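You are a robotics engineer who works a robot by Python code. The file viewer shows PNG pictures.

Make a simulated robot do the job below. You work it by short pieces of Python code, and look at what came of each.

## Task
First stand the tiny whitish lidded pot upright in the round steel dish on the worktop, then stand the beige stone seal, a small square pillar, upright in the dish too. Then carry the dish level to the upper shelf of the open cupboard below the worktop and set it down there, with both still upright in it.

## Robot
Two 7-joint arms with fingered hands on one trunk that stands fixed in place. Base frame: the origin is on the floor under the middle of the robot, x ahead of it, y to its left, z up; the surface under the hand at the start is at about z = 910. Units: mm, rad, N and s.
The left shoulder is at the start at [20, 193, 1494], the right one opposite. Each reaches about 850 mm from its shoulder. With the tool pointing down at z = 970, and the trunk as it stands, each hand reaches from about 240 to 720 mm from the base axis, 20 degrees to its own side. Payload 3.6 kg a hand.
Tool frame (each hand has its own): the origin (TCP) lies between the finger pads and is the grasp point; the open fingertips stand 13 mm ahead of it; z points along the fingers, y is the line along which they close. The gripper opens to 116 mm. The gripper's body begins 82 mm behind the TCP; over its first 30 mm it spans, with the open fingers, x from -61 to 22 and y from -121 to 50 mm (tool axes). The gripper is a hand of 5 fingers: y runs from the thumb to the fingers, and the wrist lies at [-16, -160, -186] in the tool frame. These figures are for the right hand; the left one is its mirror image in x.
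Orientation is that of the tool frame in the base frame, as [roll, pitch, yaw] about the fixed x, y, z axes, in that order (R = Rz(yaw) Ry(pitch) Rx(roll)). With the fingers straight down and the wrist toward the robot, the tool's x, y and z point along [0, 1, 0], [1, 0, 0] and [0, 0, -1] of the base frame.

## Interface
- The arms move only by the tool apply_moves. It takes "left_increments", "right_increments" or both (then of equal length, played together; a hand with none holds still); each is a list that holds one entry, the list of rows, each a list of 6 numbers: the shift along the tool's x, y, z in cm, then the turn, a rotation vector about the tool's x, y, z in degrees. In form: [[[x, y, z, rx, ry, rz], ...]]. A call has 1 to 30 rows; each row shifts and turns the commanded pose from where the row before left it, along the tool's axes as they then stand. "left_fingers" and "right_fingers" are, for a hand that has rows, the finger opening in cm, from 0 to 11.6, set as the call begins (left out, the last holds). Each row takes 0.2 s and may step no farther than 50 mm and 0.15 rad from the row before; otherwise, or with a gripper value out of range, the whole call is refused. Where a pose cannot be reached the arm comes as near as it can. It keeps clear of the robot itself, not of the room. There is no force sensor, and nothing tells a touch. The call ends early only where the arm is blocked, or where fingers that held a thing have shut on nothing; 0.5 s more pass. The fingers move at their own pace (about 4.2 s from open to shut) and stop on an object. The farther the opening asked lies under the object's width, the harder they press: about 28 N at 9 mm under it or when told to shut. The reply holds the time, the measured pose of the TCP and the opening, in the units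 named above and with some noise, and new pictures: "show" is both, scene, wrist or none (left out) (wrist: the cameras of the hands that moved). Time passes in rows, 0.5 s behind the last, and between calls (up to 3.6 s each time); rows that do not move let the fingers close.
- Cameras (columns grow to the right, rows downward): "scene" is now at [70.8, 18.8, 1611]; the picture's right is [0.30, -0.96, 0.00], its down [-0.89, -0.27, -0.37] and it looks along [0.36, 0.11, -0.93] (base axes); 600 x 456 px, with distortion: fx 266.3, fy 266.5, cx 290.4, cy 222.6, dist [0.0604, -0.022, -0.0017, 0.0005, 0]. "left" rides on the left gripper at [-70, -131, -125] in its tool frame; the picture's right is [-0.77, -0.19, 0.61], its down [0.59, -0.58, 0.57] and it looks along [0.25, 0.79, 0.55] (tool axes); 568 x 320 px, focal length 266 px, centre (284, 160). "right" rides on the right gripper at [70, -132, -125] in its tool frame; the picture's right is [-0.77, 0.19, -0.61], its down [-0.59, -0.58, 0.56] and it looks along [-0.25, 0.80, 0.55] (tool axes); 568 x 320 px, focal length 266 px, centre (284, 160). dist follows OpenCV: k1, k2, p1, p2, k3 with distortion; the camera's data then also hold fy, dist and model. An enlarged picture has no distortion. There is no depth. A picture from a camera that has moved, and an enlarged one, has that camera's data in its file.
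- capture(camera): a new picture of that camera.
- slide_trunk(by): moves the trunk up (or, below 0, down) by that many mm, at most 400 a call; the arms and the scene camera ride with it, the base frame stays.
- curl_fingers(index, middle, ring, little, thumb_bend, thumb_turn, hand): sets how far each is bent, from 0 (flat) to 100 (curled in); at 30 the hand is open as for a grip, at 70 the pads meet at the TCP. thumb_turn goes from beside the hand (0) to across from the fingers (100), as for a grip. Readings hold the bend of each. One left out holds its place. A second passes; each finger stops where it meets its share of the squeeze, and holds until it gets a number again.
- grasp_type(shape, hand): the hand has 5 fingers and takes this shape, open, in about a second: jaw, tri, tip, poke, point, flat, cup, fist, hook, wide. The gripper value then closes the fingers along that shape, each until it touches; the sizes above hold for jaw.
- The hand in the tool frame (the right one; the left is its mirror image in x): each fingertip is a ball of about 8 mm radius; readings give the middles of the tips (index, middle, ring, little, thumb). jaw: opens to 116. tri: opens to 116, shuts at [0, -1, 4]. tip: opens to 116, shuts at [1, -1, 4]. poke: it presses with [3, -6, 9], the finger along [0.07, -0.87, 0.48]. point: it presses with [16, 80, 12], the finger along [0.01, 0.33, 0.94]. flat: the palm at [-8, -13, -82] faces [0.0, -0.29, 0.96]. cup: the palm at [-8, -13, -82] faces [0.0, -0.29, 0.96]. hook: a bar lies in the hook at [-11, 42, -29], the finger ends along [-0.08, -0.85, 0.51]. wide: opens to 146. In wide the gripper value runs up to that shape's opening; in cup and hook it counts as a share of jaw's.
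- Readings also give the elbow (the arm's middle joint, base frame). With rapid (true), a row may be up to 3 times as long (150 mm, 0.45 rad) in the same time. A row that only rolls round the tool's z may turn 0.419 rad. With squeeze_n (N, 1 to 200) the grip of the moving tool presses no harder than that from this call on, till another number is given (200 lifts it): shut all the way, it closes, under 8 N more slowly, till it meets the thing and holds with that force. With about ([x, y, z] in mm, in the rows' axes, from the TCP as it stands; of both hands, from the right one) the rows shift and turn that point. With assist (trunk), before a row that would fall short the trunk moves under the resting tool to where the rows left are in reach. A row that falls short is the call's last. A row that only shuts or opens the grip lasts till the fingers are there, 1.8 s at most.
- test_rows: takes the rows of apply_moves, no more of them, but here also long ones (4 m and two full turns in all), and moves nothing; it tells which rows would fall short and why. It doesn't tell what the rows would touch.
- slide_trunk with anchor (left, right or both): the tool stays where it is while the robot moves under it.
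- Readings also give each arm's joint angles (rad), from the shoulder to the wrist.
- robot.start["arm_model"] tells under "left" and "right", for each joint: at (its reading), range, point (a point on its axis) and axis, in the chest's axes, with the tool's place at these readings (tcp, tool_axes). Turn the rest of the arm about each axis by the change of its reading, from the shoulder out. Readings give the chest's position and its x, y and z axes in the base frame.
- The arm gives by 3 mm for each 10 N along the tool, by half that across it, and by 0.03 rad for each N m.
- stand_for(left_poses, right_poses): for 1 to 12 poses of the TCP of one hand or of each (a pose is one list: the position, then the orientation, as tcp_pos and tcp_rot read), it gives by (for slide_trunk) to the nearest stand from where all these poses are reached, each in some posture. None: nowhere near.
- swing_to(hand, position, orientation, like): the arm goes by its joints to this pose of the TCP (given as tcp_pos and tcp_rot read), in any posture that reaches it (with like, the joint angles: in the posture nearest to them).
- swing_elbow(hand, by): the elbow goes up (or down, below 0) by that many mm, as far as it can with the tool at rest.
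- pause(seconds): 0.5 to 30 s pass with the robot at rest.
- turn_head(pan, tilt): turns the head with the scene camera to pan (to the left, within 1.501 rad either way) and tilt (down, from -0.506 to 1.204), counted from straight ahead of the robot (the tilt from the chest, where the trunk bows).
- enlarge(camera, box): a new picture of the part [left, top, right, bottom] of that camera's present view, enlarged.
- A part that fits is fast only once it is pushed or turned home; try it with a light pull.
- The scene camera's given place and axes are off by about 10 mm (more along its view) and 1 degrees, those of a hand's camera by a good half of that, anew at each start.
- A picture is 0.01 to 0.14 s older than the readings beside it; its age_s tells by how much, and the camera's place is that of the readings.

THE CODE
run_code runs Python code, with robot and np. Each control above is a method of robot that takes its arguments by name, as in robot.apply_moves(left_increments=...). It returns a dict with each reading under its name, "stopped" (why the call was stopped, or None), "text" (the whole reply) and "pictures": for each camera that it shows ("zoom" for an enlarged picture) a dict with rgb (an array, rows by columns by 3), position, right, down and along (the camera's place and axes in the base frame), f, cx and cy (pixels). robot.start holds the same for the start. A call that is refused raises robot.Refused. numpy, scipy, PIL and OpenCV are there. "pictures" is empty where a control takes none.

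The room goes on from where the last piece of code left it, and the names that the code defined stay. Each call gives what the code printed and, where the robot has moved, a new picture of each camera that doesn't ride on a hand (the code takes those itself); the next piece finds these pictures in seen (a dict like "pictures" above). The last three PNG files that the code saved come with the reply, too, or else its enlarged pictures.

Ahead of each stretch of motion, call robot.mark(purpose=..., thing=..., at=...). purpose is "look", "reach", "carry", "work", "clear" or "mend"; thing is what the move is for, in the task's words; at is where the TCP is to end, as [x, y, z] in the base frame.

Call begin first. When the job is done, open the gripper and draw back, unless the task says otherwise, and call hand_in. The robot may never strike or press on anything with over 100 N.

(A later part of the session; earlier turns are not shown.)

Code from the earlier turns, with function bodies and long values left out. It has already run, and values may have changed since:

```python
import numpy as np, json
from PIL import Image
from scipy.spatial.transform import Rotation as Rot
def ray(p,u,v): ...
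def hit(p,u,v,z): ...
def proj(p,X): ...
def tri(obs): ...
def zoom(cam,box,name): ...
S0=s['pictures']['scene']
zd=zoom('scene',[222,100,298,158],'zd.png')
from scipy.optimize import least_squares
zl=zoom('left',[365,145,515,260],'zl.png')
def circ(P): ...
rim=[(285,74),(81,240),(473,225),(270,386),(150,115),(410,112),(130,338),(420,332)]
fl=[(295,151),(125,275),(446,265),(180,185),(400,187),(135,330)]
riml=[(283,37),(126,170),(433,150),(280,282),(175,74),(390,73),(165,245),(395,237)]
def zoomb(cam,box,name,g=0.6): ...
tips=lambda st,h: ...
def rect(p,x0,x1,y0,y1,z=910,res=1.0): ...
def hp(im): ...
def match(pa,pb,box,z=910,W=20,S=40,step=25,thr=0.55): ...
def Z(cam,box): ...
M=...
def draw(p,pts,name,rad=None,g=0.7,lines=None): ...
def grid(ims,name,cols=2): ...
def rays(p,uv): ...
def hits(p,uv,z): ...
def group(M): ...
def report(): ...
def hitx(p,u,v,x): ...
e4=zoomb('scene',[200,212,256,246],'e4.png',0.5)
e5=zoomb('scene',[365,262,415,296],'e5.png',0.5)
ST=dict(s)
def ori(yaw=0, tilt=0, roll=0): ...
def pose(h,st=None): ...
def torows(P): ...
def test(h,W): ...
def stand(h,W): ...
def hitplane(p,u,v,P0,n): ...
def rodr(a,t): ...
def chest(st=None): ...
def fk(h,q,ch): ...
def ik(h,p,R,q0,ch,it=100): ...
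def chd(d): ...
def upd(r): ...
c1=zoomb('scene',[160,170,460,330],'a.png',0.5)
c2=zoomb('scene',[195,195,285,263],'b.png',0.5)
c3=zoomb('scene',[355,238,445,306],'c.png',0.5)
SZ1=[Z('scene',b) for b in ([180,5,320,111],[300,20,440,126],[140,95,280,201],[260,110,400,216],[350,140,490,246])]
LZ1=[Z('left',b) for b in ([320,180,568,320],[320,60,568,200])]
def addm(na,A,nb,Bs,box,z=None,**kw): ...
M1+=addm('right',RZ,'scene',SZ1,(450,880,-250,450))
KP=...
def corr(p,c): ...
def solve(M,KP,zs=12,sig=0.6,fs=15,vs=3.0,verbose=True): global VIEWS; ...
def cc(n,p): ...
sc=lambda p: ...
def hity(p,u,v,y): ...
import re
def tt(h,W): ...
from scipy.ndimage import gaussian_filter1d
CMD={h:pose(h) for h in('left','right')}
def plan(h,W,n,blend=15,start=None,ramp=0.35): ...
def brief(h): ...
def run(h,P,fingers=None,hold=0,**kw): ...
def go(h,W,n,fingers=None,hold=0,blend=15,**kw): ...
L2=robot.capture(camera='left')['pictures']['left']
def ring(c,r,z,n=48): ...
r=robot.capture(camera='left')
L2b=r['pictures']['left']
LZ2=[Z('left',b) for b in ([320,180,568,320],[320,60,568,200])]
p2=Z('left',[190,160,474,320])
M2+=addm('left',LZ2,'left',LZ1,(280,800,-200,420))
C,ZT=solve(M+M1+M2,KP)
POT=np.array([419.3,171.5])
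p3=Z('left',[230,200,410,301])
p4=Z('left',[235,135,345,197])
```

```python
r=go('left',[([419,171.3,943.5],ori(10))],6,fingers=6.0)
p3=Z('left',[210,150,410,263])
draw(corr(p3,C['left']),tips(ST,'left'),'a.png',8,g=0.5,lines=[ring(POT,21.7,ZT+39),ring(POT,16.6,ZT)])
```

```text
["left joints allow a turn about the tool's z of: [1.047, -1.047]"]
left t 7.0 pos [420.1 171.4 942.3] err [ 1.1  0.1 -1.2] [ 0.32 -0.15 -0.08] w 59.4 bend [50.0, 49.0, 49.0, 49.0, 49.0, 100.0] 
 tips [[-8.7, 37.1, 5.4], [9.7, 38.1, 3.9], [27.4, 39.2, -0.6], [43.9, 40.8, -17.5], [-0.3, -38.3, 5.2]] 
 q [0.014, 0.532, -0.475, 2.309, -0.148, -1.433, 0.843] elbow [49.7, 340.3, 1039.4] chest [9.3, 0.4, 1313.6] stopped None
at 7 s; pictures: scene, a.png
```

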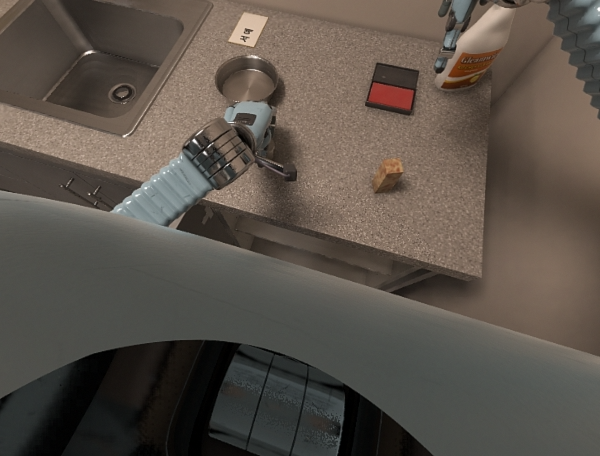

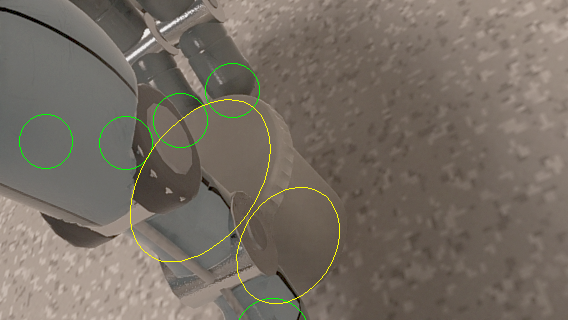

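```python
def grip(h,w,n=1,**kw):
    r=upd(robot.apply_moves(**{h+'_increments':[[[0.]*6]*n],h+'_fingers':w},**kw));brief(h);return r
r=grip('left',2.8,squeeze_n=10)
print(r['text'])
p3=Z('left',[210,150,410,263])
draw(corr(p3,C['left']),tips(ST,'left'),'a.png',8,g=0.5,lines=[ring(POT,21.7,ZT+39),ring(POT,16.6,ZT)])
zd1=Z('scene',[205,48,290,113])
draw(sc(zd1),[],'b.png',lines=[ring([587,271.3],74.7,ZT+36)])
```

```text
left t 8.0 pos [419.9 171.8 942.3] err [ 0.9  0.5 -1.2] [ 0.32 -0.15 -0.08] w 40.4 bend [56.0, 56.0, 59.0, 59.0, 56.0, 100.0] 
 tips [[-7.5, 27.9, 4.1], [9.7, 27.4, 4.4], [27.4, 23.6, -0.1], [43.1, 27.3, -17.1], [0.2, -26.7, 5.0]] 
 q [0.014, 0.534, -0.475, 2.309, -0.148, -1.433, 0.843] elbow [49.7, 340.3, 1039.4] chest [9.2, 0.4, 1313.6] stopped None
t: 8.0
left_tcp_pos: [419.9, 171.8, 942.3]
left_tcp_rot: [3.138, -0.005, 1.744]
left_grip_width: 40.4
left_shape: jaw
left_bend: [56.0, 56.0, 59.0, 59.0, 56.0, 100.0]
left_fingertips: [[-7.5, 27.9, 4.1], [9.7, 27.4, 4.4], [27.4, 23.6, -0.1], [43.1, 27.3, -17.1], [0.2, -26.7, 5.0]]
left_joint angles: [0.014, 0.534, -0.475, 2.309, -0.148, -1.433, 0.843]
left_elbow: [49.7, 340.3, 1039.4]
right_tcp_pos: [589.3, -98.9, 1113.5]
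right_tcp_rot: [-3.14, 0.0, 1.571]
right_grip_width: 115.9
right_shape: jaw
right_bend: [30.0, 30.0, 30.0, 30.0, 30.0, 98.0]
right_fingertips: [[8.7, 66.5, 4.8], [-10.1, 66.3, 5.6], [-27.5, 65.7, 0.2], [-44.3, 66.7, -20.2], [-0.5, -66.5, 4.1]]
right_joint angles: [0.887, 0.681, -0.606, 1.915, 0.461, -1.562, 0.916]
right_elbow: [285.7, -337.0, 1180.4]
left joints allow a turn about the tool's z of: [1.047, -1.047]
trunk travel left (down, up): [-507.0, 256.0]
chest position: [9.2, 0.4, 1313.6]
chest axes: [[0.9996, 0.0, -0.0281], [0.0, 1.0, 0.0], [0.0281, 0.0, 0.9996]]
head pan, tilt: [0.3, 1.187]
at 8 s; pictures: scene, a.png, b.png
```

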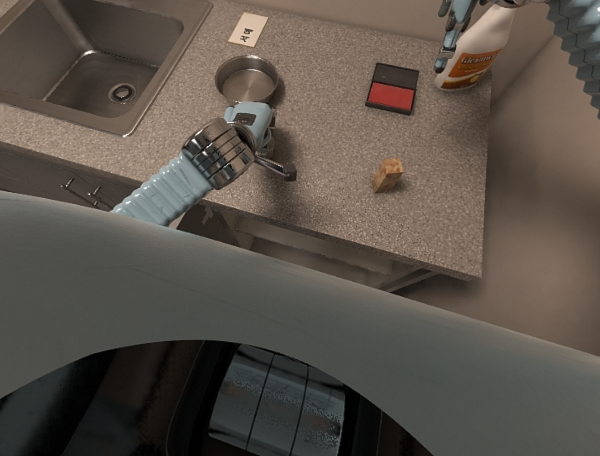

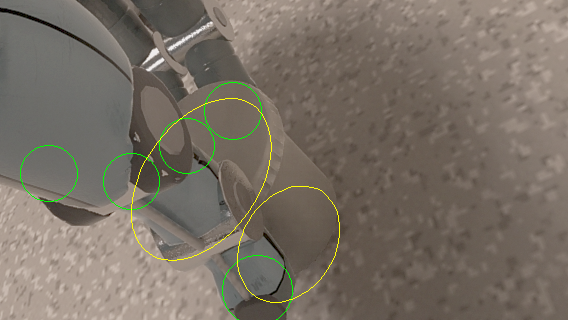

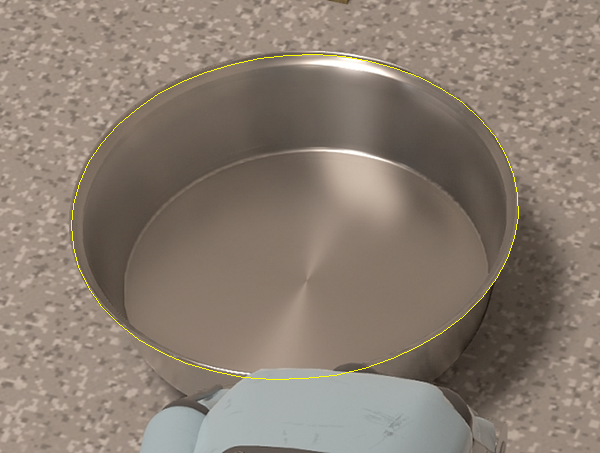

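```python
DISH=np.array([587.5,271.5])
robot.mark(purpose='carry',thing='tiny whitish lidded pot',at=[565,296,946])
r=go('left',[([425,176,998],ori(10)),([563,294,1000],ori(10)),([565,296,957],ori(10))],14,blend=12)
p5=Z('left',[210,150,410,263]);p6=Z('left',[130,90,540,320])
draw(corr(p5,C['left']),tips(ST,'left'),'a.png',8,g=0.5)
draw(corr(p6,C['left']),[],'b.png',g=0.5,lines=[ring(DISH,74.7,ZT+36),ring(DISH,63,ZT+5)])
```

```text
["left joints allow a turn about the tool's z of: [1.396, -1.745]"]
left t 11.3 pos [564.9 297.  956.2] err [-0.1  1.  -0.8] [ 0.32 -0.15 -0.08] w 38.7 bend [56.0, 56.0, 60.0, 60.0, 57.0, 100.0] 
 tips [[-8.7, 27.3, 4.8], [10.3, 28.2, 4.7], [27.1, 23.7, 0.0], [43.8, 24.3, -16.4], [-0.4, -26.9, 4.4]] 
 q [0.281, 0.67, -0.202, 1.805, 0.276, -1.147, 0.607] elbow [138.5, 375.0, 1080.3] chest [9.2, 0.6, 1314.0] stopped None
at 11 s; pictures: scene, a.png, b.png
```

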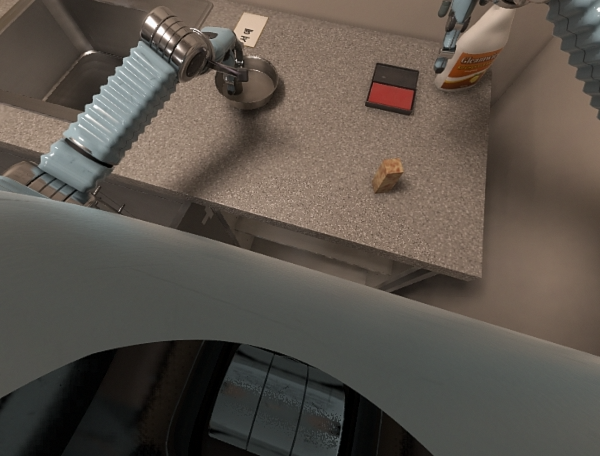

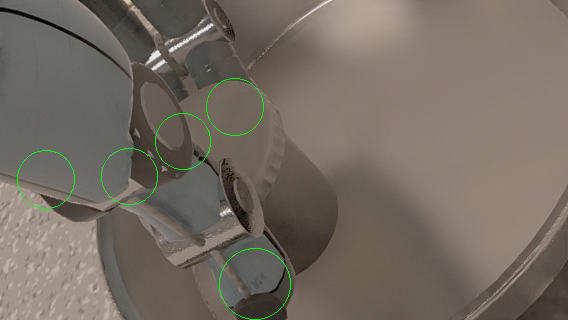

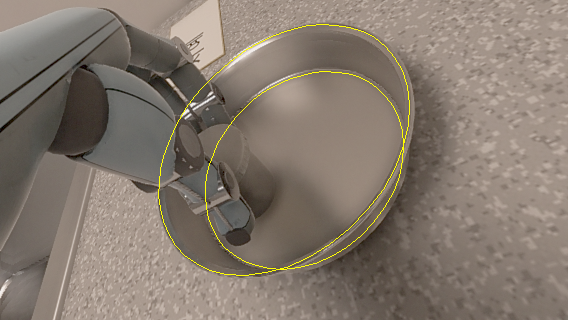

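```python
LZ3=[Z('left',b) for b in ([320,180,568,320],[320,60,568,200])]
M3=addm('left',LZ3,'scene',SZ1,(380,880,-100,420))
C,ZT=solve(M+M1+M2+M3,KP)
def fitdish(FL,RM):
    def f(x):
        r=[]
        for n,p,pts in FL: r+=[np.linalg.norm(hit(cc(n,p),*t,ZT+x[2])[:2]-x[:2])-x[3] for t in pts]
        for n,p,pts in RM: r+=[np.linalg.norm(hit(cc(n,p),*t,ZT+x[4])[:2]-x[:2])-x[5] for t in pts]
        return np.array(r)
    R_=least_squares(f,[587,271,4,63,36,75],loss='soft_l1');print(np.round(R_.x,1),np.round(R_.fun,1));return R_.x
FL=[('scene',zd,fl),('scene',zd1,[(320,150),(125,280),(488,265),(180,190),(440,188),(240,161)]),('left',zl,[(285,80),(163,175),(414,160),(205,106),(375,104),(180,232)]),
    ('left',LZ1[1],[(225,86),(62,205),(100,140),(150,103),(290,108),(307,135),(75,252)]),('left',p6,[(325,69),(270,82),(385,92),(405,145)])]
RM=[('scene',zd,rim),('left',zl,riml),('left',LZ1[1],[(222,31),(19,195),(322,105),(110,68),(110,265),(250,213),(300,55)]),('scene',zd1,[(310,52),(71,222),(519,205),(150,101),(450,99),(150,346),(450,328)])]
dx=fitdish(FL,RM)
print(tri([(cc('left',zl),276,174),(sc(zd),286,274),(cc('left',LZ1[1]),171,177),(sc(zd1),306,279)]))
zz=Z('scene',[205,48,290,113])
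draw(sc(zz),tips(ST,'left'),'a.png',8,g=0.6)
pl,Rl=pose('left')
def toolring(h,c,r,tilt=(0,0)):
    p,R=pose(h);a=np.linspace(0,2*np.pi,49)
    return p+R.apply(np.array(c)+Rot.from_rotvec([tilt[0],tilt[1],0],degrees=True).apply(np.c_[r*np.cos(a),r*np.sin(a),0*a]))
draw(corr(p5,C['left']),[],'b.png',g=0.5,lines=[toolring('left',[0,3,-13],21.7),toolring('left',[0,3,26],16.6)])
```

```text
left scene 3 [-1.2 -0. ] [2.5 0.9]
left scene 17 [-0.  -0.2] [0.7 2.2]
[[  6.7   6.8   5.5   5.4   4.9   4.2  16. ]
 [ -3.7  -2.1   0.5   6.3  -2.1  -6.8   1.9]
 [ -1.3   3.  -16.9   6.7  -6.8   0.1  11.1]] 912.7497795774703
[1.7 1.5 2.8 2.5 2.5 2.6 4.4 0.6 0.6 1.2 1.9 1.7 1.4 1.8 0.8 0.7 1.4 2.  2.3 1.8 2.4 1.2]
['left', 'scene', 'right', 'scene', 'left', 'left', 'left']
[[ 1.2 -0.5  0.4 -1.4  2.2 -0.7]
 [ 0.3  0.8 -0.9 -0.   0.1  0.2]
 [-0.   0.1 -0.   0.3 -0.3  0. ]
 [ 0.1 -0.4  0.9  0.3  0.2  0. ]
 [-0.1 -0.   0.4  1.6 -1.  -0.3]
 [-0.8  0.6 -0.3 -0.4 -1.2  0.2]
 [-0.1 -0.1 -0.5  0.5  0.2  0.4]]
kp [-0.2  0.9 -0.3  0.8 -0.4  0.8  0.1  0.8  0.2  1.2  0.3 -0.8  0.6  0.9  0.8  0.4 -0.1  0.4  0.4 -0.3  0.5  0.  -0.1  0.6  0.3 -0.8 -0.  -0.8 -0.6
 -0.5 -0.2 -0.7  0.1 -0.1  0.2  0.2  0.1  0.1  0.4  0. ] med mm 0.10606155424363807
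[583.7 269.6  12.1  62.7  40.2  74.2] [-0.2 -0.1  0.6  0.2 -0.3 -0.1 -0.   0.1  0.3  1.   0.   0.5 -0.3 -0.3  1.   0.3  0.8 -0.9 -0.7 -0.5 -2.4 -0.1 -0.3  0.4  0.5 -0.4  3.3 -0.7 -0.6
  1.  -0.   0.3 -0.4  0.9  0.4 -0.4  0.  -0.1 -0.3  0.3  0.5  0.1 -1.3 -0.6  1.1 -0.1 -0.3  0.1 -0.1  0.2 -0.4 -0.9  1.2 -0.   0.3 -0.8 -1.8 -0.1
  0.4]
(array([583.72186385, 269.71440175, 924.26837695]), [np.float64(0.39047610562371804), np.float64(1.122114357866413), np.float64(1.1838927135961448), np.float64(0.6101781141830189)])
at 11 s; pictures: a.png, b.png
```

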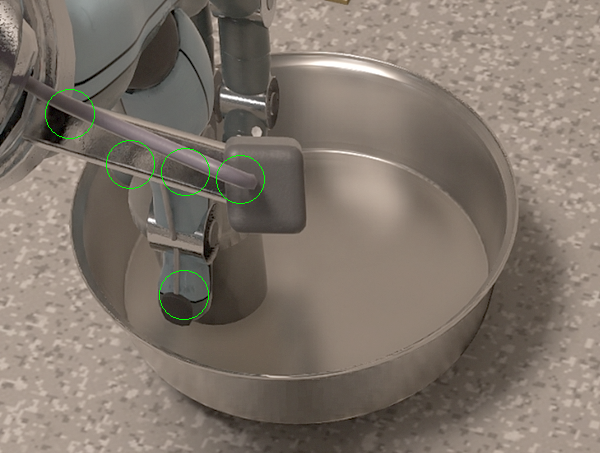

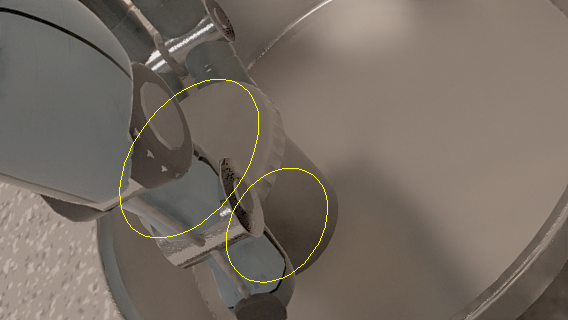

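```python
DISH=dx[:2].copy();ZF=ZT+dx[2];ZR=ZT+dx[4]
for h in (0,5,10): print(h,circ([hit(sc(zz),*t,ZT+h) for t in [(150,370),(200,405),(290,423),(400,400),(470,345),(494,290)]]))
robot.mark(purpose='carry',thing='tiny whitish lidded pot',at=[565,296,954])
r=go('left',[([565,296,954.3],ori(10))],2)
robot.mark(purpose='clear',thing='tiny whitish lidded pot',at=[500,430,1110])
r=grip('left',5.4)
p5=Z('left',[210,150,410,263]);zz=Z('scene',[205,48,290,113])
draw(corr(p5,C['left']),tips(ST,'left'),'a.png',8,g=0.5);draw(sc(zz),[],'b.png',8,g=0.6)
```

```text
0 (array([597.1, 277.2]), np.float64(67.4), array([-0.2,  0.3, -0.1, -0.1, -0.1,  0.1]))
5 (array([592. , 274.6]), np.float64(66.8), array([-0.2,  0.3, -0.1, -0.1, -0.1,  0.1]))
10 (array([586.9, 272. ]), np.float64(66.1), array([-0.2,  0.3, -0.1, -0.1, -0.1,  0.1]))
["left joints allow a turn about the tool's z of: [1.396, -1.745]"]
left t 11.9 pos [566.2 295.7 954.9] err [ 1.2 -0.3  0.6] [ 0.33 -0.21 -0.08] w 38.4 bend [56.0, 56.0, 60.0, 60.0, 57.0, 100.0] 
 tips [[-8.7, 27.3, 4.8], [10.3, 28.2, 4.7], [27.1, 23.7, 0.0], [43.8, 24.3, -16.4], [-0.4, -26.9, 4.4]] 
 q [0.279, 0.668, -0.202, 1.803, 0.274, -1.143, 0.607] elbow [134.2, 376.3, 1081.4] chest [8.9, 0.4, 1314.0] stopped None
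left t 13.1 pos [564.3 295.9 953.7] err [-0.7 -0.1 -0.6] [ 0.32 -0.15 -0.08] w 55.8 bend [51.0, 51.0, 51.0, 52.0, 50.0, 100.0] 
 tips [[-9.0, 34.8, 4.5], [10.6, 34.5, 4.8], [27.3, 36.3, 0.2], [43.9, 38.4, -17.5], [0.0, -36.2, 4.7]] 
 q [0.279, 0.667, -0.204, 1.799, 0.272, -1.141, 0.607] elbow [135.8, 376.1, 1080.3] chest [9.2, 0.5, 1314.0] stopped None
at 13 s; pictures: scene, a.png, b.png
```

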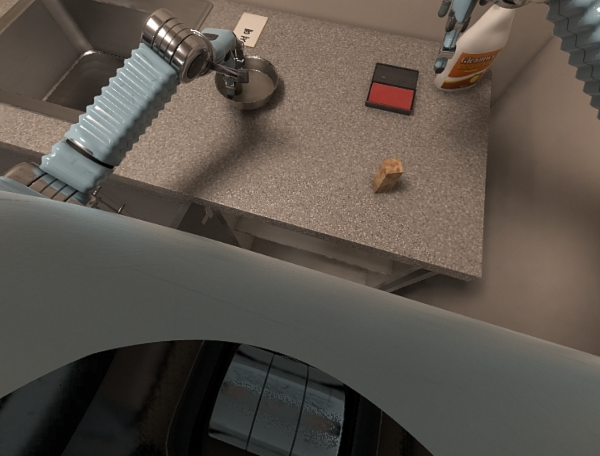

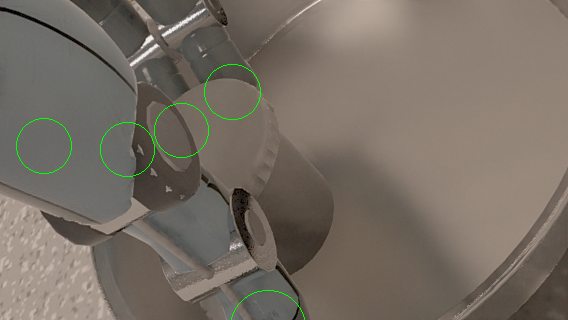

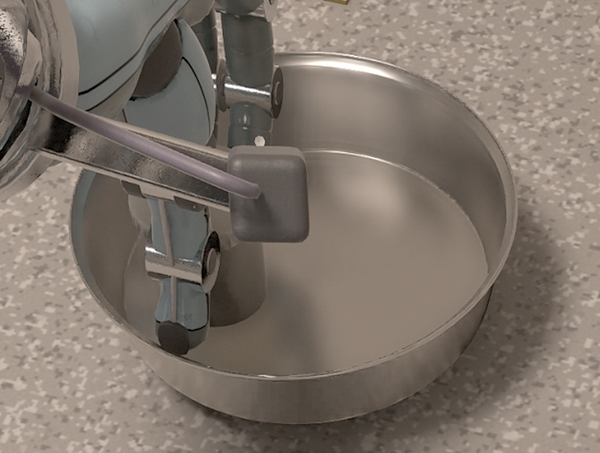

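```python
robot.mark(purpose='clear',thing='tiny whitish lidded pot',at=[530,485,1030])
r=go('left',[([565,296,1010],ori(10)),([530,485,1030],ori(-24))],11,blend=12)
L4=robot.capture(camera='left')['pictures']['left']
def zoomat(cam,X,rad):
    p=robot.capture(camera=cam)['pictures'][cam];q=corr(p,C[cam]);u,v=proj(q,X)[0];H,W=p['rgb'].shape[:2]
    h=rad*q['f']/((np.array(X)-q['position'])@q['along']);w=h*W/H
    return Z(cam,[int(max(0,u-w)),int(max(0,v-h)),int(min(W,u+w)),int(min(H,v+h))])
q1=zoomat('left',[*DISH,935],75);q2=zoomat('scene',[*DISH,935],75)
draw(corr(q1,C['left']),[],'a.png',g=0.55);draw(sc(q2),[],'b.png',g=0.6)
report()
q3=zoomat('scene',[416,-88,950],55)
draw(sc(q3),[],'c.png',g=0.7)
```

```text
["left joints allow a turn about the tool's z of: [0.349, -2.618]"]
left t 15.6 pos [ 530.6  486.3 1029.7] err [ 0.6  1.3 -0.3] [-0.21 -0.32  0.  ] w 55.6 bend [51.0, 51.0, 51.0, 52.0, 50.0, 100.0] 
 tips [[-9.0, 34.8, 4.5], [10.6, 34.5, 4.8], [27.3, 36.3, 0.2], [43.9, 38.4, -17.5], [0.0, -36.2, 4.7]] 
 q [0.288, 1.087, 0.099, 1.216, 1.574, -1.093, -0.794] elbow [118.8, 464.1, 1186.1] chest [9.3, 0.7, 1314.0] stopped None
seal bottom [[423.2, -68.3], [395.8, -80.4], [407.9, -108.7]]
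76 [[425.3, -68.5], [396.3, -81.1], [408.5, -109.1], [437.6, -97.2]] [416.9 -89. ]
80 [[423.0, -68.0], [394.1, -80.5], [406.3, -108.3], [435.2, -96.5]] [414.6 -88.3]
lid 38 (array([420.4, 171.9]), np.float64(21.8))
lid 42 (array([418.2, 171. ]), np.float64(21.6))
potbase (array([419.6, 171.7]), np.float64(16.6))
rim 30 (array([592.9, 274.3]), np.float64(75.5)) (array([591. , 270.3]), np.float64(76.3))
rim 35 (array([588.9, 272.3]), np.float64(75.0)) (array([587.8, 270.8]), np.float64(75.4))
rim 40 (array([584.9, 270.3]), np.float64(74.4)) (array([584.6, 271.3]), np.float64(74.4))
floor 2 (array([591.7, 273.7]), np.float64(63.8)) [592.84502655 273.82874753 914.74977958]
floor 6 (array([588.7, 272.2]), np.float64(63.4)) [589.80081591 272.30312781 918.74977958]
floor 10 (array([585.6, 270.7]), np.float64(63.0)) [586.75660527 270.7775081  922.74977958]
edge [280.  395.3 912.7]
edge [280.4 100.5 912.7]
edge [279.5 -84.8 912.7]
edge [ 278.9 -296.9  912.7]
edge [279.7 931.7 912.7]
edge [280.3 444.3 912.7]
at 16 s; pictures: scene, a.png, b.png, c.png
```

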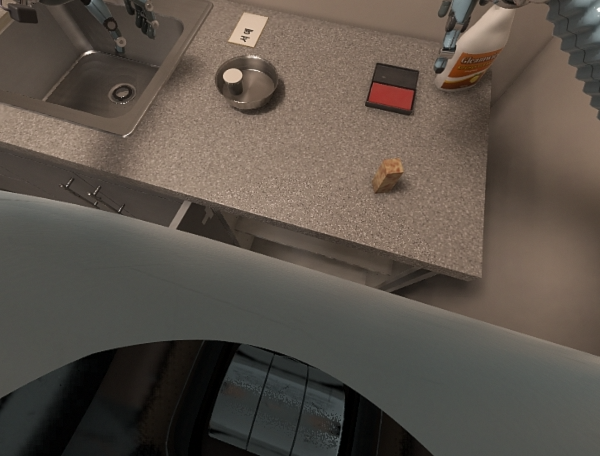

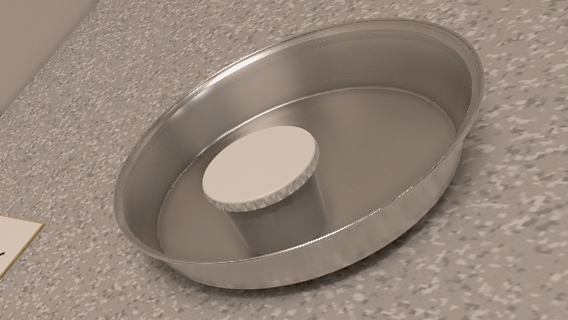

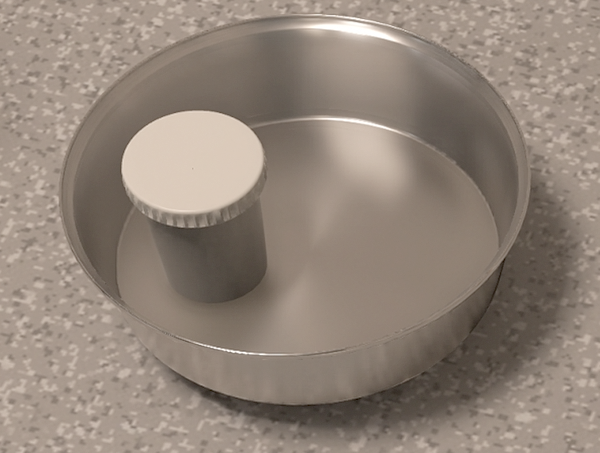

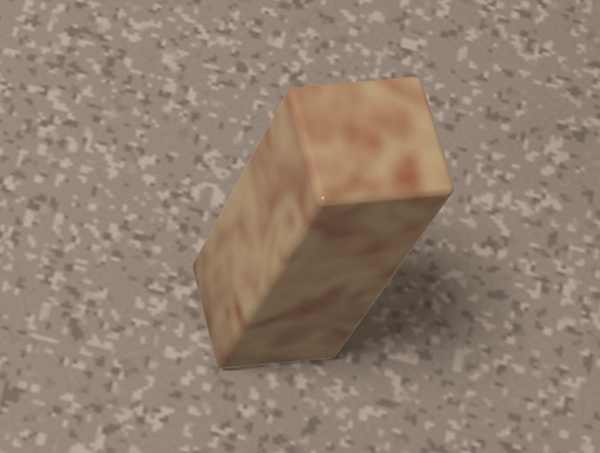

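```python
print(np.round([hit(sc(q3),*t,ZT+78)[:2] for t in [(287,89),(321,206),(454,191),(418,76)]],1).tolist(),np.round([hit(sc(q3),*t,ZT)[:2] for t in [(191,266),(220,369),(337,357)]],1).tolist())
potl=[(197,110),(122,168),(266,163),(193,210),(143,126),(247,127),(143,199),(245,195)]
print('pot',circ([hit(sc(q2),*t,ZF+39) for t in potl])[:2])
SEAL=np.array([415.8,-88.7])
def box(c,yaw,z0,z1,a=15.5):
    Rz=Rot.from_euler('z',yaw,degrees=True);sq=Rz.apply([[a,a,0],[a,-a,0],[-a,-a,0],[-a,a,0],[a,a,0]])+[c[0],c[1],0]
    return [sq+[0,0,z0],sq+[0,0,z1]]+[np.array([v+[0,0,z0],v+[0,0,z1]]) for v in sq[:4]]
robot.mark(purpose='reach',thing='beige stone seal',at=[416,-89,974])
r=go('right',[([440,-84,1050],ori(22)),([416,-88.7,1016],ori(23.3))],10,fingers=6.4)
RZ2=[Z('right',b) for b in ([0,160,260,320],[0,10,284,170])]
M4=addm('right',RZ2,'scene',SZ1,(280,880,-200,420))
p7=Z('right',[190,140,420,320])
draw(corr(p7,C['right']),tips(ST,'right'),'a.png',8,g=0.6,lines=box(SEAL,23.3,ZT,ZT+78))
```

```text
[[423.7, -68.9], [394.8, -81.4], [407.5, -109.5], [436.2, -97.2]] [[423.4, -68.6], [395.4, -81.3], [407.7, -109.5]]
pot (array([570.9, 297.1]), np.float64(22.1))
t: 17.3
left_tcp_pos: [530.7, 485.8, 1029.6]
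left_tcp_rot: [3.136, 0.002, 1.148]
left_grip_width: 55.6
left_shape: jaw
left_bend: [51.0, 51.0, 51.0, 52.0, 50.0, 100.0]
left_fingertips: [[-9.0, 34.8, 4.5], [10.6, 34.5, 4.8], [27.3, 36.3, 0.2], [43.9, 38.4, -17.5], [0.0, -36.2, 4.7]]
left_joint angles: [0.29, 1.087, 0.099, 1.22, 1.574, -1.093, -0.792]
left_elbow: [118.8, 464.1, 1186.1]
right_tcp_pos: [568.3, -91.1, 1108.6]
right_tcp_rot: [3.14, 0.0, 1.628]
right_grip_width: 63.6
right_shape: jaw
right_bend: [49.0, 48.0, 48.0, 48.0, 47.0, 99.0]
right_fingertips: [[8.1, 38.2, 4.5], [-9.7, 38.2, 4.3], [-27.1, 41.2, -0.4], [-44.0, 42.9, -18.1], [0.2, -41.8, 5.3]]
right_joint angles: [0.819, 0.665, -0.569, 1.998, 0.449, -1.573, 0.869]
right_elbow: [271.6, -337.4, 1164.6]
right joints allow a turn about the tool's z of: [0.524, -1.745]
trunk travel left (down, up): [-507.0, 255.0]
chest position: [9.0, 1.5, 1314.4]
chest axes: [[0.9996, -0.0014, -0.0276], [0.0014, 1.0, -0.0014], [0.0276, 0.0014, 0.9996]]
head pan, tilt: [0.3, 1.187]
stopped in row 4 (right hand): the arm was blocked; the commanded pose is now the measured one
["right joints allow a turn about the tool's z of: [0.524, -1.745]", 'stopped in row 4 (right hand): the arm was blocked; the commanded pose is now the measured one']
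right t 17.3 pos [ 568.3  -91.1 1108.6] err [0. 0. 0.] [0. 0. 0.] w 63.6 bend [49.0, 48.0, 48.0, 48.0, 47.0, 99.0] 
 tips [[8.1, 38.2, 4.5], [-9.7, 38.2, 4.3], [-27.1, 41.2, -0.4], [-44.0, 42.9, -18.1], [0.2, -41.8, 5.3]] 
 q [0.819, 0.665, -0.569, 1.998, 0.449, -1.573, 0.869] elbow [271.6, -337.4, 1164.6] chest [9.0, 1.5, 1314.4] stopped stopped in row 4 (right hand): the arm was blocked; the commanded pose is now the measured one
right scene 52 [0.3 2.2] [2.5 0.8]
right scene 13 [0.3 2.2] [0.2 0.1]
right scene 41 [-0.9  1.8] [0.3 0.3]
right scene 55 [-0.5  2.4] [0.4 0.2]
at 17 s; pictures: scene, a.png
```

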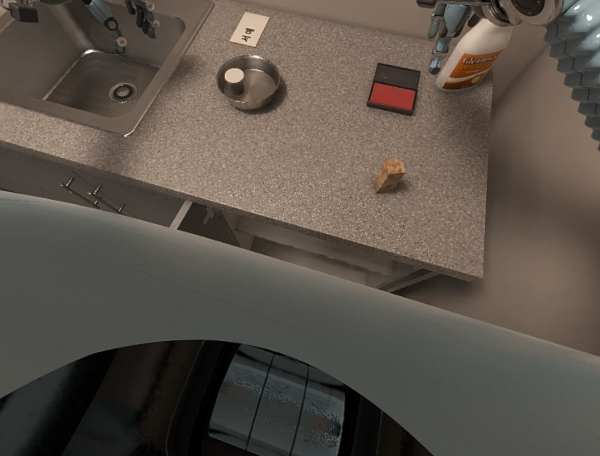

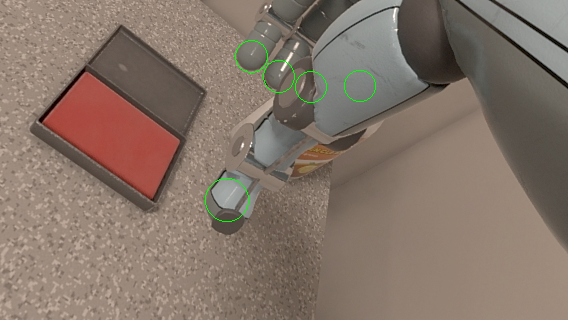

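```python
print('back',hit(sc(S0),230,57,ZT),hit(sc(S0),400,95,ZT))
for uv in [(583,0),(540,46),(505,85)]: print(np.round(hitx(sc(S0),*uv,885)))
w1=zoomb('scene',[440,0,600,200],'a.png',0.6)
w2=zoomb('scene',[420,180,600,370],'b.png',0.6)
R1=robot.capture(camera='right')['pictures']['right'];draw(R1,[],'c.png',g=0.6)
print([np.round(hitx(corr(p7,C['right']),*uv,885)) for uv in [(335,187),(440,125)]])
```

```text
back [887.12856493 483.05485762 912.74977958] [ 885.96049654 -125.27655437  912.74977958]
[ 885. -393. 1229.]
[ 885. -386. 1126.]
[ 885. -384. 1012.]
[array([ 885., -388.,  816.]), array([ 885., -383., 1000.])]
at 17 s; pictures: a.png, b.png, c.png
```

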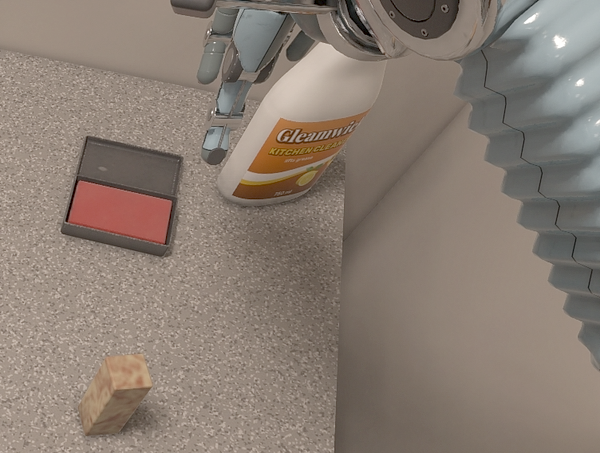

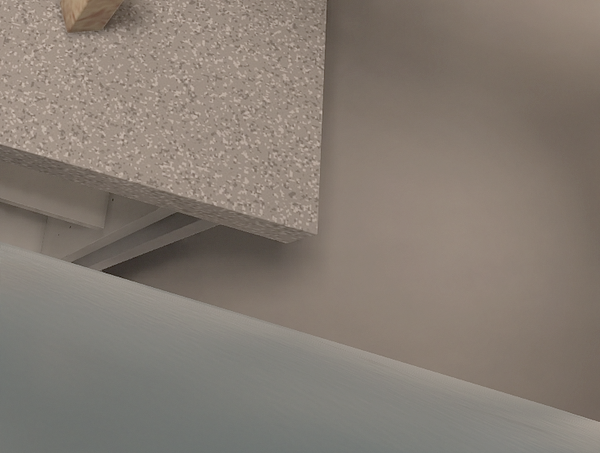

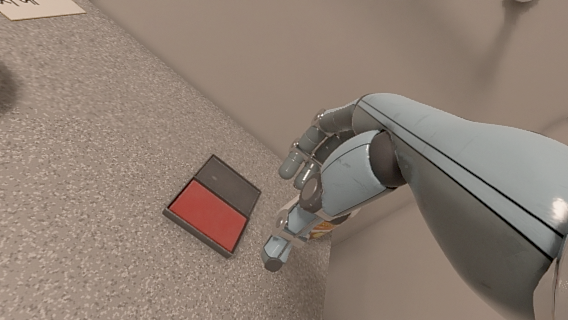

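```python
def simpath(h,P,q,ch,sub=2):
    Q=[];
    for (p,R) in P[1:]:
        q,e,J=ik(h,p,R,q,ch);Q.append((q.copy(),e,J))
    return Q
ch=chest()
q=np.array([-0.073,0.965,0.202,2.082,0.81,-1.114,0.323]);st=(np.array([464.3,377.2,1036.6]),ori(0))
for W,n,real in [([([421,190,1015],ori(8)),([417,171,985],ori(10))],9,[0.082,0.536,-0.442,2.407,-0.091,-1.587,0.813]),
   ([([419,171.3,943.5],ori(10))],6,[0.014,0.532,-0.475,2.309,-0.148,-1.433,0.843]),
   ([([425,176,998],ori(10)),([563,294,1000],ori(10)),([565,296,957],ori(10))],14,[0.281,0.67,-0.202,1.805,0.276,-1.147,0.607]),
   ([([565,296,1010],ori(10)),([530,485,1030],ori(-24))],11,[0.288,1.087,0.099,1.216,1.574,-1.093,-0.794])]:
    P=plan('left',W,n*3,start=st);Q=simpath('left',P,q,ch);print(np.round(Q[-1][0],3),np.round(Q[-1][2][3]));print(np.array(real),np.round(fk('left',real,ch)[2][3]));print();q=np.array(real);st=P[-1]
def selfmotion(h,p,R,q,ch,sign,n=30,step=0.06):
    out=[];prev=None
    for i in range(n):
        x,Rx,P,A=fk(h,q,ch);J=np.vstack([np.cross(A,x-P).T/300,A.T]);N=np.linalg.svd(J)[2][-1]
        if prev is None:
            dz=fk(h,q+0.01*N,ch)[2][3][2]-P[3][2];N=N*np.sign(dz)*sign
        else:N=N*np.sign(N@prev)
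        prev=N;q,e,P=ik(h,p,R,q+step*N,ch);out.append((q.copy(),e,P))
    return out
for q_,e,P in selfmotion('right',*pose('right'),np.array(ST['right_joint angles']),ch,-1,24)[1::2]: print(np.round(q_,2),np.round(P[3]))
```

```text
[ 0.082  0.545 -0.444  2.413 -0.082 -1.592  0.823] [  74.  343. 1042.]
[ 0.082  0.536 -0.442  2.407 -0.091 -1.587  0.813] [  75.  341. 1041.]

[ 0.016  0.536 -0.48   2.313 -0.147 -1.441  0.851] [  53.  341. 1038.]
[ 0.014  0.532 -0.475  2.309 -0.148 -1.433  0.843] [  52.  340. 1038.]

[ 0.278  0.656 -0.188  1.807  0.274 -1.157  0.592] [ 137.  373. 1079.]
[ 0.281  0.67  -0.202  1.805  0.276 -1.147  0.607] [ 137.  377. 1082.]

[ 0.283  1.083  0.108  1.232  1.558 -1.096 -0.779] [ 120.  465. 1184.]
[ 0.288  1.087  0.099  1.216  1.574 -1.093 -0.794] [ 121.  466. 1186.]

[ 0.79  0.61 -0.51  2.    0.41 -1.61  0.81] [ 269. -325. 1151.]
[ 0.76  0.55 -0.45  2.    0.36 -1.63  0.74] [ 266. -312. 1137.]
[ 0.73  0.49 -0.4   1.99  0.32 -1.66  0.67] [ 262. -298. 1124.]
[ 0.71  0.43 -0.35  1.99  0.27 -1.68  0.61] [ 258. -283. 1112.]
[ 0.69  0.36 -0.3   1.99  0.22 -1.69  0.54] [ 255. -268. 1102.]
[ 0.67  0.3  -0.25  1.99  0.17 -1.71  0.47] [ 251. -251. 1093.]
[ 0.66  0.24 -0.2   1.99  0.12 -1.72  0.39] [ 247. -234. 1086.]
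[ 0.64  0.17 -0.15  1.99  0.07 -1.73  0.32] [ 243. -216. 1080.]
[ 0.64  0.1  -0.11  1.99  0.02 -1.73  0.25] [ 239. -198. 1075.]
[ 0.63  0.04 -0.06  1.99 -0.03 -1.73  0.18] [ 235. -179. 1072.]
[ 0.63 -0.03 -0.01  1.99 -0.08 -1.72  0.11] [ 231. -160. 1071.]
[ 0.63 -0.09  0.04  1.99 -0.14 -1.72  0.04] [ 227. -142. 1071.]
at 17 s; pictures: none, as the robot has not moved
```

```python
def cupb():
  for z in (560,530,500,470):
    a=[hit(sc(e4),474,316,z)[1],hit(sc(c2),292,140,z)[1],hit(sc(c2),259,225,z)[1]];b=[hit(sc(e5),137,194,z)[1],hit(sc(c3),259,150,z)[1],hit(sc(c3),243,243,z)[1]]
    print(z,np.round(a,1),np.round(b,1),'w',round(a[0]-b[0],1),round(a[2]-b[2],1),'front',np.round([hit(sc(c2),259,225,z)[0],hit(sc(c3),243,243,z)[0]]),
      'panel',np.round([hity(sc(c3),395,185,b[2])[0],hity(sc(c3),128,330,b[2])[0],hity(sc(c2),160,100,a[2])[0],hity(sc(c2),306,350,a[2])[0]]),
      'floor',np.round([hity(sc(c3),82,260,b[2])[2],hity(sc(c2),378,320,a[2])[2]]),'holes',np.round([hity(sc(c3),*uv,b[2])[[0,2]] for uv in[(268,166),(152,242),(121,262)]]).tolist())
cupb()
for z in (880,860,840,820,800):
    print(z,[np.round(hit(sc(e4),*uv,z)[:2]).tolist() for uv in [(92,187),(77,215),(152,204),(137,231)]],[np.round(hit(sc(c1),*uv,z)[:2]).tolist() for uv in [(50,126),(17,179),(62,130),(30,183)]])
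c4=zoomb('scene',[150,185,250,260],'a.png',0.5)
for x in (330,345):print([np.round(hitx(sc(c2),*uv,x)).tolist() for uv in [(105,85),(280,343)]])
```

```text
560 [292.7 289.  288. ] [-247.4 -245.1 -244.7] w 540.1 532.8 front [341. 342.] panel [328. 330. 325. 328.] floor [223. 237.] holes [[376.0, 579.0], [378.0, 393.0], [379.0, 330.0]]
530 [300.8 298.6 297.7] [-254.8 -254.  -253.6] w 555.6 551.3 front [351. 351.] panel [336. 338. 334. 337.] floor [182. 195.] holes [[387.0, 549.0], [389.0, 357.0], [390.0, 292.0]]
500 [308.9 308.3 307.3] [-262.2 -262.9 -262.5] w 571.1 569.8 front [360. 360.] panel [345. 347. 342. 345.] floor [140. 154.] holes [[397.0, 520.0], [399.0, 321.0], [400.0, 254.0]]
470 [317.  318.  316.9] [-269.7 -271.8 -271.5] w 586.6 588.4 front [369. 370.] panel [354. 356. 351. 354.] floor [ 98. 113.] holes [[407.0, 491.0], [410.0, 285.0], [411.0, 216.0]]
880 [[276.0, 316.0], [267.0, 317.0], [276.0, 299.0], [268.0, 300.0]] [[277.0, 313.0], [209.0, 319.0], [276.0, 298.0], [209.0, 304.0]]
860 [[282.0, 325.0], [273.0, 325.0], [282.0, 307.0], [273.0, 308.0]] [[284.0, 324.0], [214.0, 331.0], [284.0, 309.0], [214.0, 315.0]]
840 [[287.0, 333.0], [278.0, 334.0], [288.0, 315.0], [279.0, 316.0]] [[291.0, 335.0], [219.0, 342.0], [291.0, 319.0], [219.0, 326.0]]
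820 [[293.0, 342.0], [284.0, 342.0], [293.0, 323.0], [284.0, 324.0]] [[299.0, 346.0], [224.0, 353.0], [298.0, 330.0], [224.0, 337.0]]
800 [[299.0, 350.0], [289.0, 351.0], [299.0, 331.0], [290.0, 332.0]] [[306.0, 358.0], [229.0, 365.0], [305.0, 341.0], [228.0, 347.0]]
[[330.0, 319.0, 730.0], [330.0, 307.0, 375.0]]
[[345.0, 337.0, 689.0], [345.0, 325.0, 312.0]]
at 17 s; pictures: a.png
```

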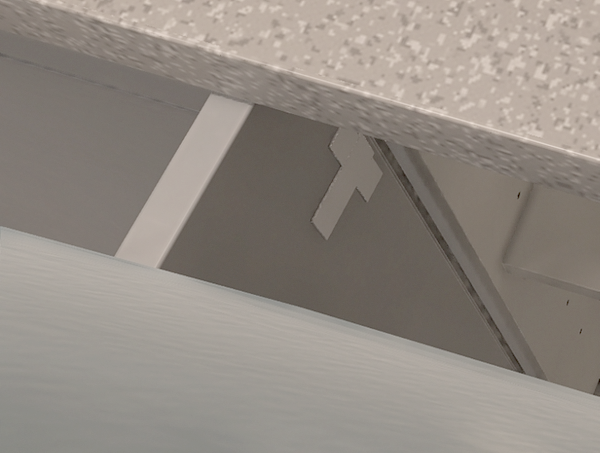

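```python
ch=chest()
SM=selfmotion('right',*pose('right'),np.array(ST['right_joint angles']),ch,-1,24)
SEALT=DISH+17*np.array([np.cos(np.radians(-62)),np.sin(np.radians(-62))]);print(SEALT)
legs=[([([440,-84,1050],ori(22)),([416,-88.7,1016],ori(23.3))]),([([416,-88.7,974],ori(23.3))]),
      ([([425,-75,1030],ori(24)),([*SEALT,1030],ori(40)),([*SEALT,986],ori(40))]),
      ([([*SEALT,1040],ori(40)),([560,-20,1120],ori(20))])]
for k in (7,9,11,13,15):
    q=SM[k][0];st=pose('right');print('start elbow',np.round(SM[k][2][3]))
    for W in legs:
        P=plan('right',W,20,start=st);Q=simpath('right',P,q,ch);E=np.array([x[2][3] for x in Q]);q=Q[-1][0];st=P[-1]
        print('   ymin',round(E[:,1].min()),'zmin',round(E[:,2].min()),'end',np.round(E[-1]),np.round(q,2),'err',round(max(x[1] for x in Q),1))
```

```text
[591.65233636 254.63020201]
start elbow [ 258. -283. 1112.]
   ymin -352 zmin 1056 end [ 108. -352. 1056.] [ 0.19  0.59 -0.39  2.41  0.38 -1.41  0.42] err 0.0
   ymin -352 zmin 1049 end [  81. -351. 1049.] [ 0.11  0.58 -0.43  2.33  0.31 -1.27  0.39] err 0.0
   ymin -351 zmin 1049 end [ 289.  -78. 1159.] [ 1.04 -0.15 -0.66  0.92  0.37 -0.89  0.27] err 0.0
   ymin -261 zmin 1120 end [ 274. -261. 1120.] [ 0.77  0.37 -0.38  1.95  0.43 -1.6   0.44] err 0.0
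start elbow [ 255. -268. 1102.]
   ymin -333 zmin 1043 end [ 100. -333. 1043.] [ 0.16  0.51 -0.34  2.41  0.37 -1.45  0.34] err 0.0
   ymin -333 zmin 1037 end [  72. -332. 1037.] [ 0.07  0.5  -0.38  2.33  0.31 -1.29  0.3 ] err 0.0
   ymin -332 zmin 1037 end [ 284.  -74. 1155.] [ 1.02 -0.18 -0.6   0.92  0.33 -0.9   0.23] err 0.0
   ymin -246 zmin 1110 end [ 269. -246. 1110.] [ 0.75  0.31 -0.33  1.95  0.38 -1.63  0.38] err 0.0
start elbow [ 251. -251. 1093.]
   ymin -312 zmin 1032 end [  92. -312. 1032.] [ 0.13  0.43 -0.3   2.41  0.36 -1.48  0.25] err 0.0
   ymin -313 zmin 1027 end [  63. -312. 1027.] [ 0.05  0.43 -0.34  2.33  0.3  -1.32  0.21] err 0.0
   ymin -312 zmin 1027 end [ 279.  -69. 1152.] [ 1.   -0.2  -0.54  0.91  0.29 -0.91  0.19] err 0.0
   ymin -229 zmin 1102 end [ 265. -229. 1102.] [ 0.73  0.24 -0.28  1.95  0.33 -1.65  0.31] err 0.0
start elbow [ 247. -234. 1086.]
   ymin -291 zmin 1022 end [  86. -291. 1022.] [ 0.11  0.35 -0.25  2.41  0.34 -1.51  0.17] err 0.0
   ymin -291 zmin 1018 end [  56. -291. 1018.] [ 0.02  0.35 -0.29  2.33  0.29 -1.35  0.13] err 0.0
   ymin -291 zmin 1018 end [ 274.  -63. 1149.] [ 0.99 -0.23 -0.48  0.91  0.25 -0.92  0.14] err 0.0
   ymin -212 zmin 1095 end [ 260. -212. 1095.] [ 0.72  0.18 -0.23  1.94  0.29 -1.67  0.24] err 0.0
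start elbow [ 243. -216. 1080.]
   ymin -268 zmin 1014 end [  80. -268. 1014.] [ 0.09  0.27 -0.21  2.41  0.31 -1.54  0.09] err 0.0
   ymin -269 zmin 1011 end [  49. -269. 1011.] [ 0.    0.27 -0.25  2.33  0.28 -1.37  0.04] err 0.0
   ymin -268 zmin 1011 end [ 269.  -57. 1146.] [ 0.97 -0.26 -0.42  0.91  0.21 -0.92  0.1 ] err 0.0
   ymin -195 zmin 1089 end [ 255. -195. 1089.] [ 0.7   0.12 -0.18  1.94  0.23 -1.69  0.18] err 0.0
at 17 s; pictures: none, as the robot has not moved
```

```python
robot.mark(purpose='mend',thing='right elbow off the wall',at=[568,-91,1109])
r=upd(robot.swing_elbow(hand='right',by=-78));print(r['text'].split('head pan')[-1]);brief('right')
print(ST['chest axes'])
def predict(h,P,label=''):
    Q=simpath(h,P,np.array(ST[h+'_joint angles']),chest());E=np.array([x[2][3] for x in Q])
    print(label,'elbow min',np.round(E.min(0)),'max',np.round(E.max(0)),'end',np.round(E[-1]),np.round(Q[-1][0],2),'err',round(max(x[1] for x in Q),1));return Q
Q=predict('right',plan('right',legs[0],10))
print(tt('right',legs[0]+legs[1]+legs[2]))
```

```text
, tilt: [0.3, 1.187]
right t 18.6 pos [ 568.6  -91.4 1106.7] err [ 0.3 -0.3 -1.9] [0.17 0.07 0.17] w 64.2 bend [48.0, 48.0, 48.0, 48.0, 48.0, 99.0] 
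 tips [[8.3, 39.8, 5.7], [-9.7, 38.2, 4.3], [-27.1, 41.2, -0.4], [-44.0, 42.9, -18.1], [-0.4, -40.5, 5.4]] 
 q [0.658, 0.251, -0.209, 1.988, 0.138, -1.716, 0.408] elbow [247.8, -236.5, 1085.7] chest [9.0, -0.3, 1314.1] stopped None
[[0.9996, 0.0004, -0.0281], [-0.0004, 1.0, -0.0001], [0.0281, 0.0001, 0.9996]]
 elbow min [  88. -296. 1023.] max [ 247. -239. 1086.] end [  88. -296. 1023.] [ 0.12  0.37 -0.27  2.41  0.34 -1.51  0.19] err 0.0
every row is in reach
at 19 s; pictures: scene
```

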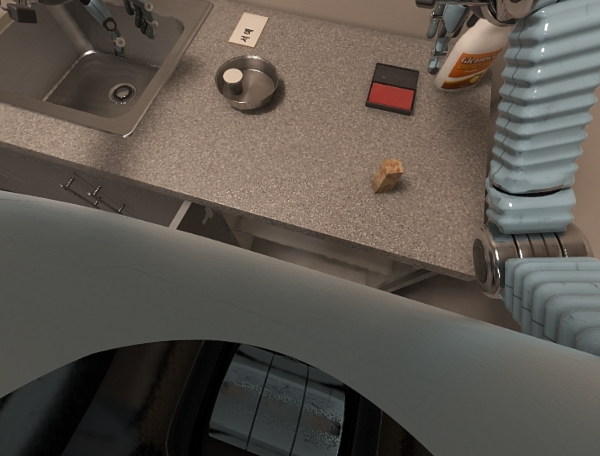

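```python
Sx=sc(seen['scene']);print([np.round(hit(Sx,*uv,1086)).tolist() for uv in [(483,262),(585,262),(535,228)]])
robot.mark(purpose='reach',thing='beige stone seal',at=[416,-89,974])
r=go('right',legs[0],10,fingers=6.4)
RZ3=[Z('right',b) for b in ([0,160,230,320],[0,10,260,170])]
M5=addm('right',RZ3,'scene',SZ1,(270,880,-200,420))
p7=Z('right',[190,140,420,320]);p8=Z('right',[235,130,355,198])
TR2=tips(ST,'right')
C,ZT=solve(M+M1+M2+M3+M4+M5,KP)
draw(corr(p7,C['right']),TR2,'a.png',8,g=0.6,lines=box(SEAL,23.3,ZT,ZT+78))
draw(corr(p8,C['right']),TR2,'b.png',8,g=0.6)
```

```text
[[232.0, -194.0, 1086.0], [268.0, -310.0, 1086.0], [297.0, -254.0, 1086.0]]
["right joints allow a turn about the tool's z of: [0.873, -3.84]"]
right t 21.0 pos [ 416.2  -89.1 1014.9] err [ 0.2 -0.4 -1.1] [ 0.2   0.12 -0.08] w 64.2 bend [48.0, 48.0, 48.0, 48.0, 48.0, 99.0] 
 tips [[8.3, 39.8, 5.7], [-9.7, 38.2, 4.3], [-27.1, 41.2, -0.4], [-44.0, 42.9, -18.1], [-0.4, -40.5, 5.4]] 
 q [0.117, 0.374, -0.265, 2.407, 0.34, -1.497, 0.194] elbow [86.6, -297.3, 1022.1] chest [8.9, -0.0, 1314.1] stopped None
right scene 18 [1.1 0.3] [0.2 0.1]
right scene 9 [0.9 0.3] [4.5 4.3]
right scene 52 [2.7 1.3] [1.3 1.6]
right scene 31 [1.8 0.6] [0.8 0.4]
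right scene 10 [ 0.8 -0.5] [1.  2.9]
right scene 42 [0.9 0. ] [0.1 0.2]
[[  7.3   6.9   4.3   5.1   4.2   3.9  17.3]
 [ -3.6  -2.3   0.1   5.7  -2.1  -6.7   1.6]
 [ -2.4   2.5 -15.    7.2  -4.9  -1.6   6.1]] 913.080344507888
[1.6 1.4 2.6 2.5 2.4 2.5 4.1 0.6 0.6 1.1 1.8 1.7 1.4 1.8 0.8 0.6 1.1 1.5 1.7 1.3 1.5 1. ]
['left', 'scene', 'right', 'scene', 'left', 'left', 'left', 'right', 'right']
[[ 1.2 -0.6  0.5 -1.4  2.5 -0.6]
 [ 0.4  0.7 -1.  -0.1  0.   0.3]
 [ 0.8  0.5 -0.7 -0.9 -1.5  1.4]
 [ 0.  -0.3  1.   0.4  0.3 -0. ]
 [-0.  -0.1  0.4  1.7 -0.9 -0.3]
 [-0.8  0.6 -0.3 -0.4 -1.4  0.1]
 [-0.1  0.  -0.6  0.5  0.1  0.5]
 [-1.4 -1.  -0.1  0.3 -0.6 -1.7]
 [ 0.1  0.3  1.   1.   2.1  0.1]]
kp [-0.4  1.  -0.4  0.9 -0.5  0.8  0.1  0.7  0.2  1.1  0.3 -0.7  0.6  0.9  0.8  0.4 -0.1  0.5  0.4 -0.3  0.4 -0.1 -0.2  0.6  0.3 -0.8  0.1 -0.8 -0.5
 -0.6 -0.1 -0.7  0.2 -0.2 -0.1  0.2 -0.2  0.1  0.1  0. ] med mm 0.09747992445977616
at 21 s; pictures: scene, a.png, b.png
```

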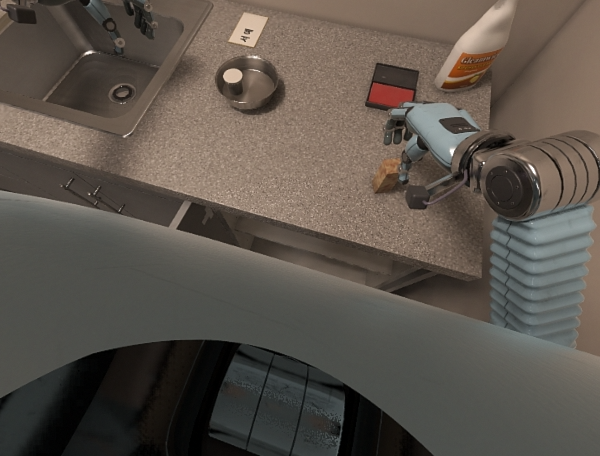

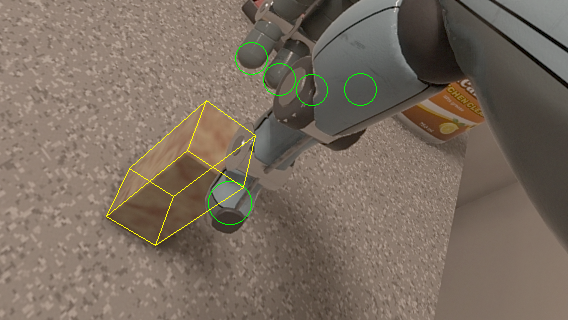

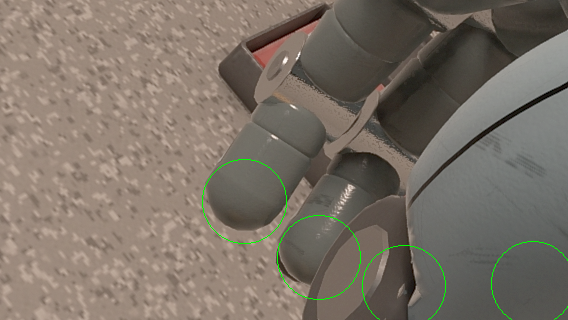

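```python
r=go('right',[([415.9,-88.5,973],ori(23.3))],6,fingers=4.8)
p9=Z('right',[170,140,370,290])
draw(corr(p9,C['right']),tips(ST,'right'),'a.png',8,g=0.6,lines=box(SEAL,23.3,ZT,ZT+78))
r=grip('right',2.0,squeeze_n=14)
p10=Z('right',[170,140,370,290])
draw(corr(p10,C['right']),tips(ST,'right'),'b.png',8,g=0.6,lines=box(SEAL,23.3,ZT,ZT+78))
GP=pose('right')
```

```text
["right joints allow a turn about the tool's z of: [0.698, -3.84]"]
right t 22.7 pos [416.2 -88.9 972. ] err [ 0.3 -0.4 -1. ] [ 0.15  0.23 -0.08] w 49.2 bend [54.0, 53.0, 53.0, 54.0, 53.0, 100.0] 
 tips [[9.3, 31.4, 4.8], [-9.6, 32.0, 3.5], [-27.5, 33.0, 0.5], [-42.7, 35.2, -17.8], [-0.3, -33.5, 4.8]] 
 q [0.03, 0.374, -0.307, 2.325, 0.295, -1.335, 0.157] elbow [56.6, -298.2, 1020.5] chest [8.7, -0.1, 1314.1] stopped None
right t 23.8 pos [416.6 -88.6 972.1] err [ 0.7 -0.1 -0.9] [ 0.2   0.12 -0.08] w 29.0 bend [59.0, 58.0, 61.0, 61.0, 58.0, 100.0] 
 tips [[7.8, 24.2, 4.1], [-9.9, 24.5, 3.4], [-26.9, 21.0, 0.5], [-43.9, 23.8, -17.1], [0.3, -23.3, 4.6]] 
 q [0.03, 0.374, -0.307, 2.325, 0.295, -1.333, 0.157] elbow [56.6, -298.2, 1020.5] chest [8.9, -0.0, 1314.1] stopped None
at 24 s; pictures: scene, a.png, b.png
```

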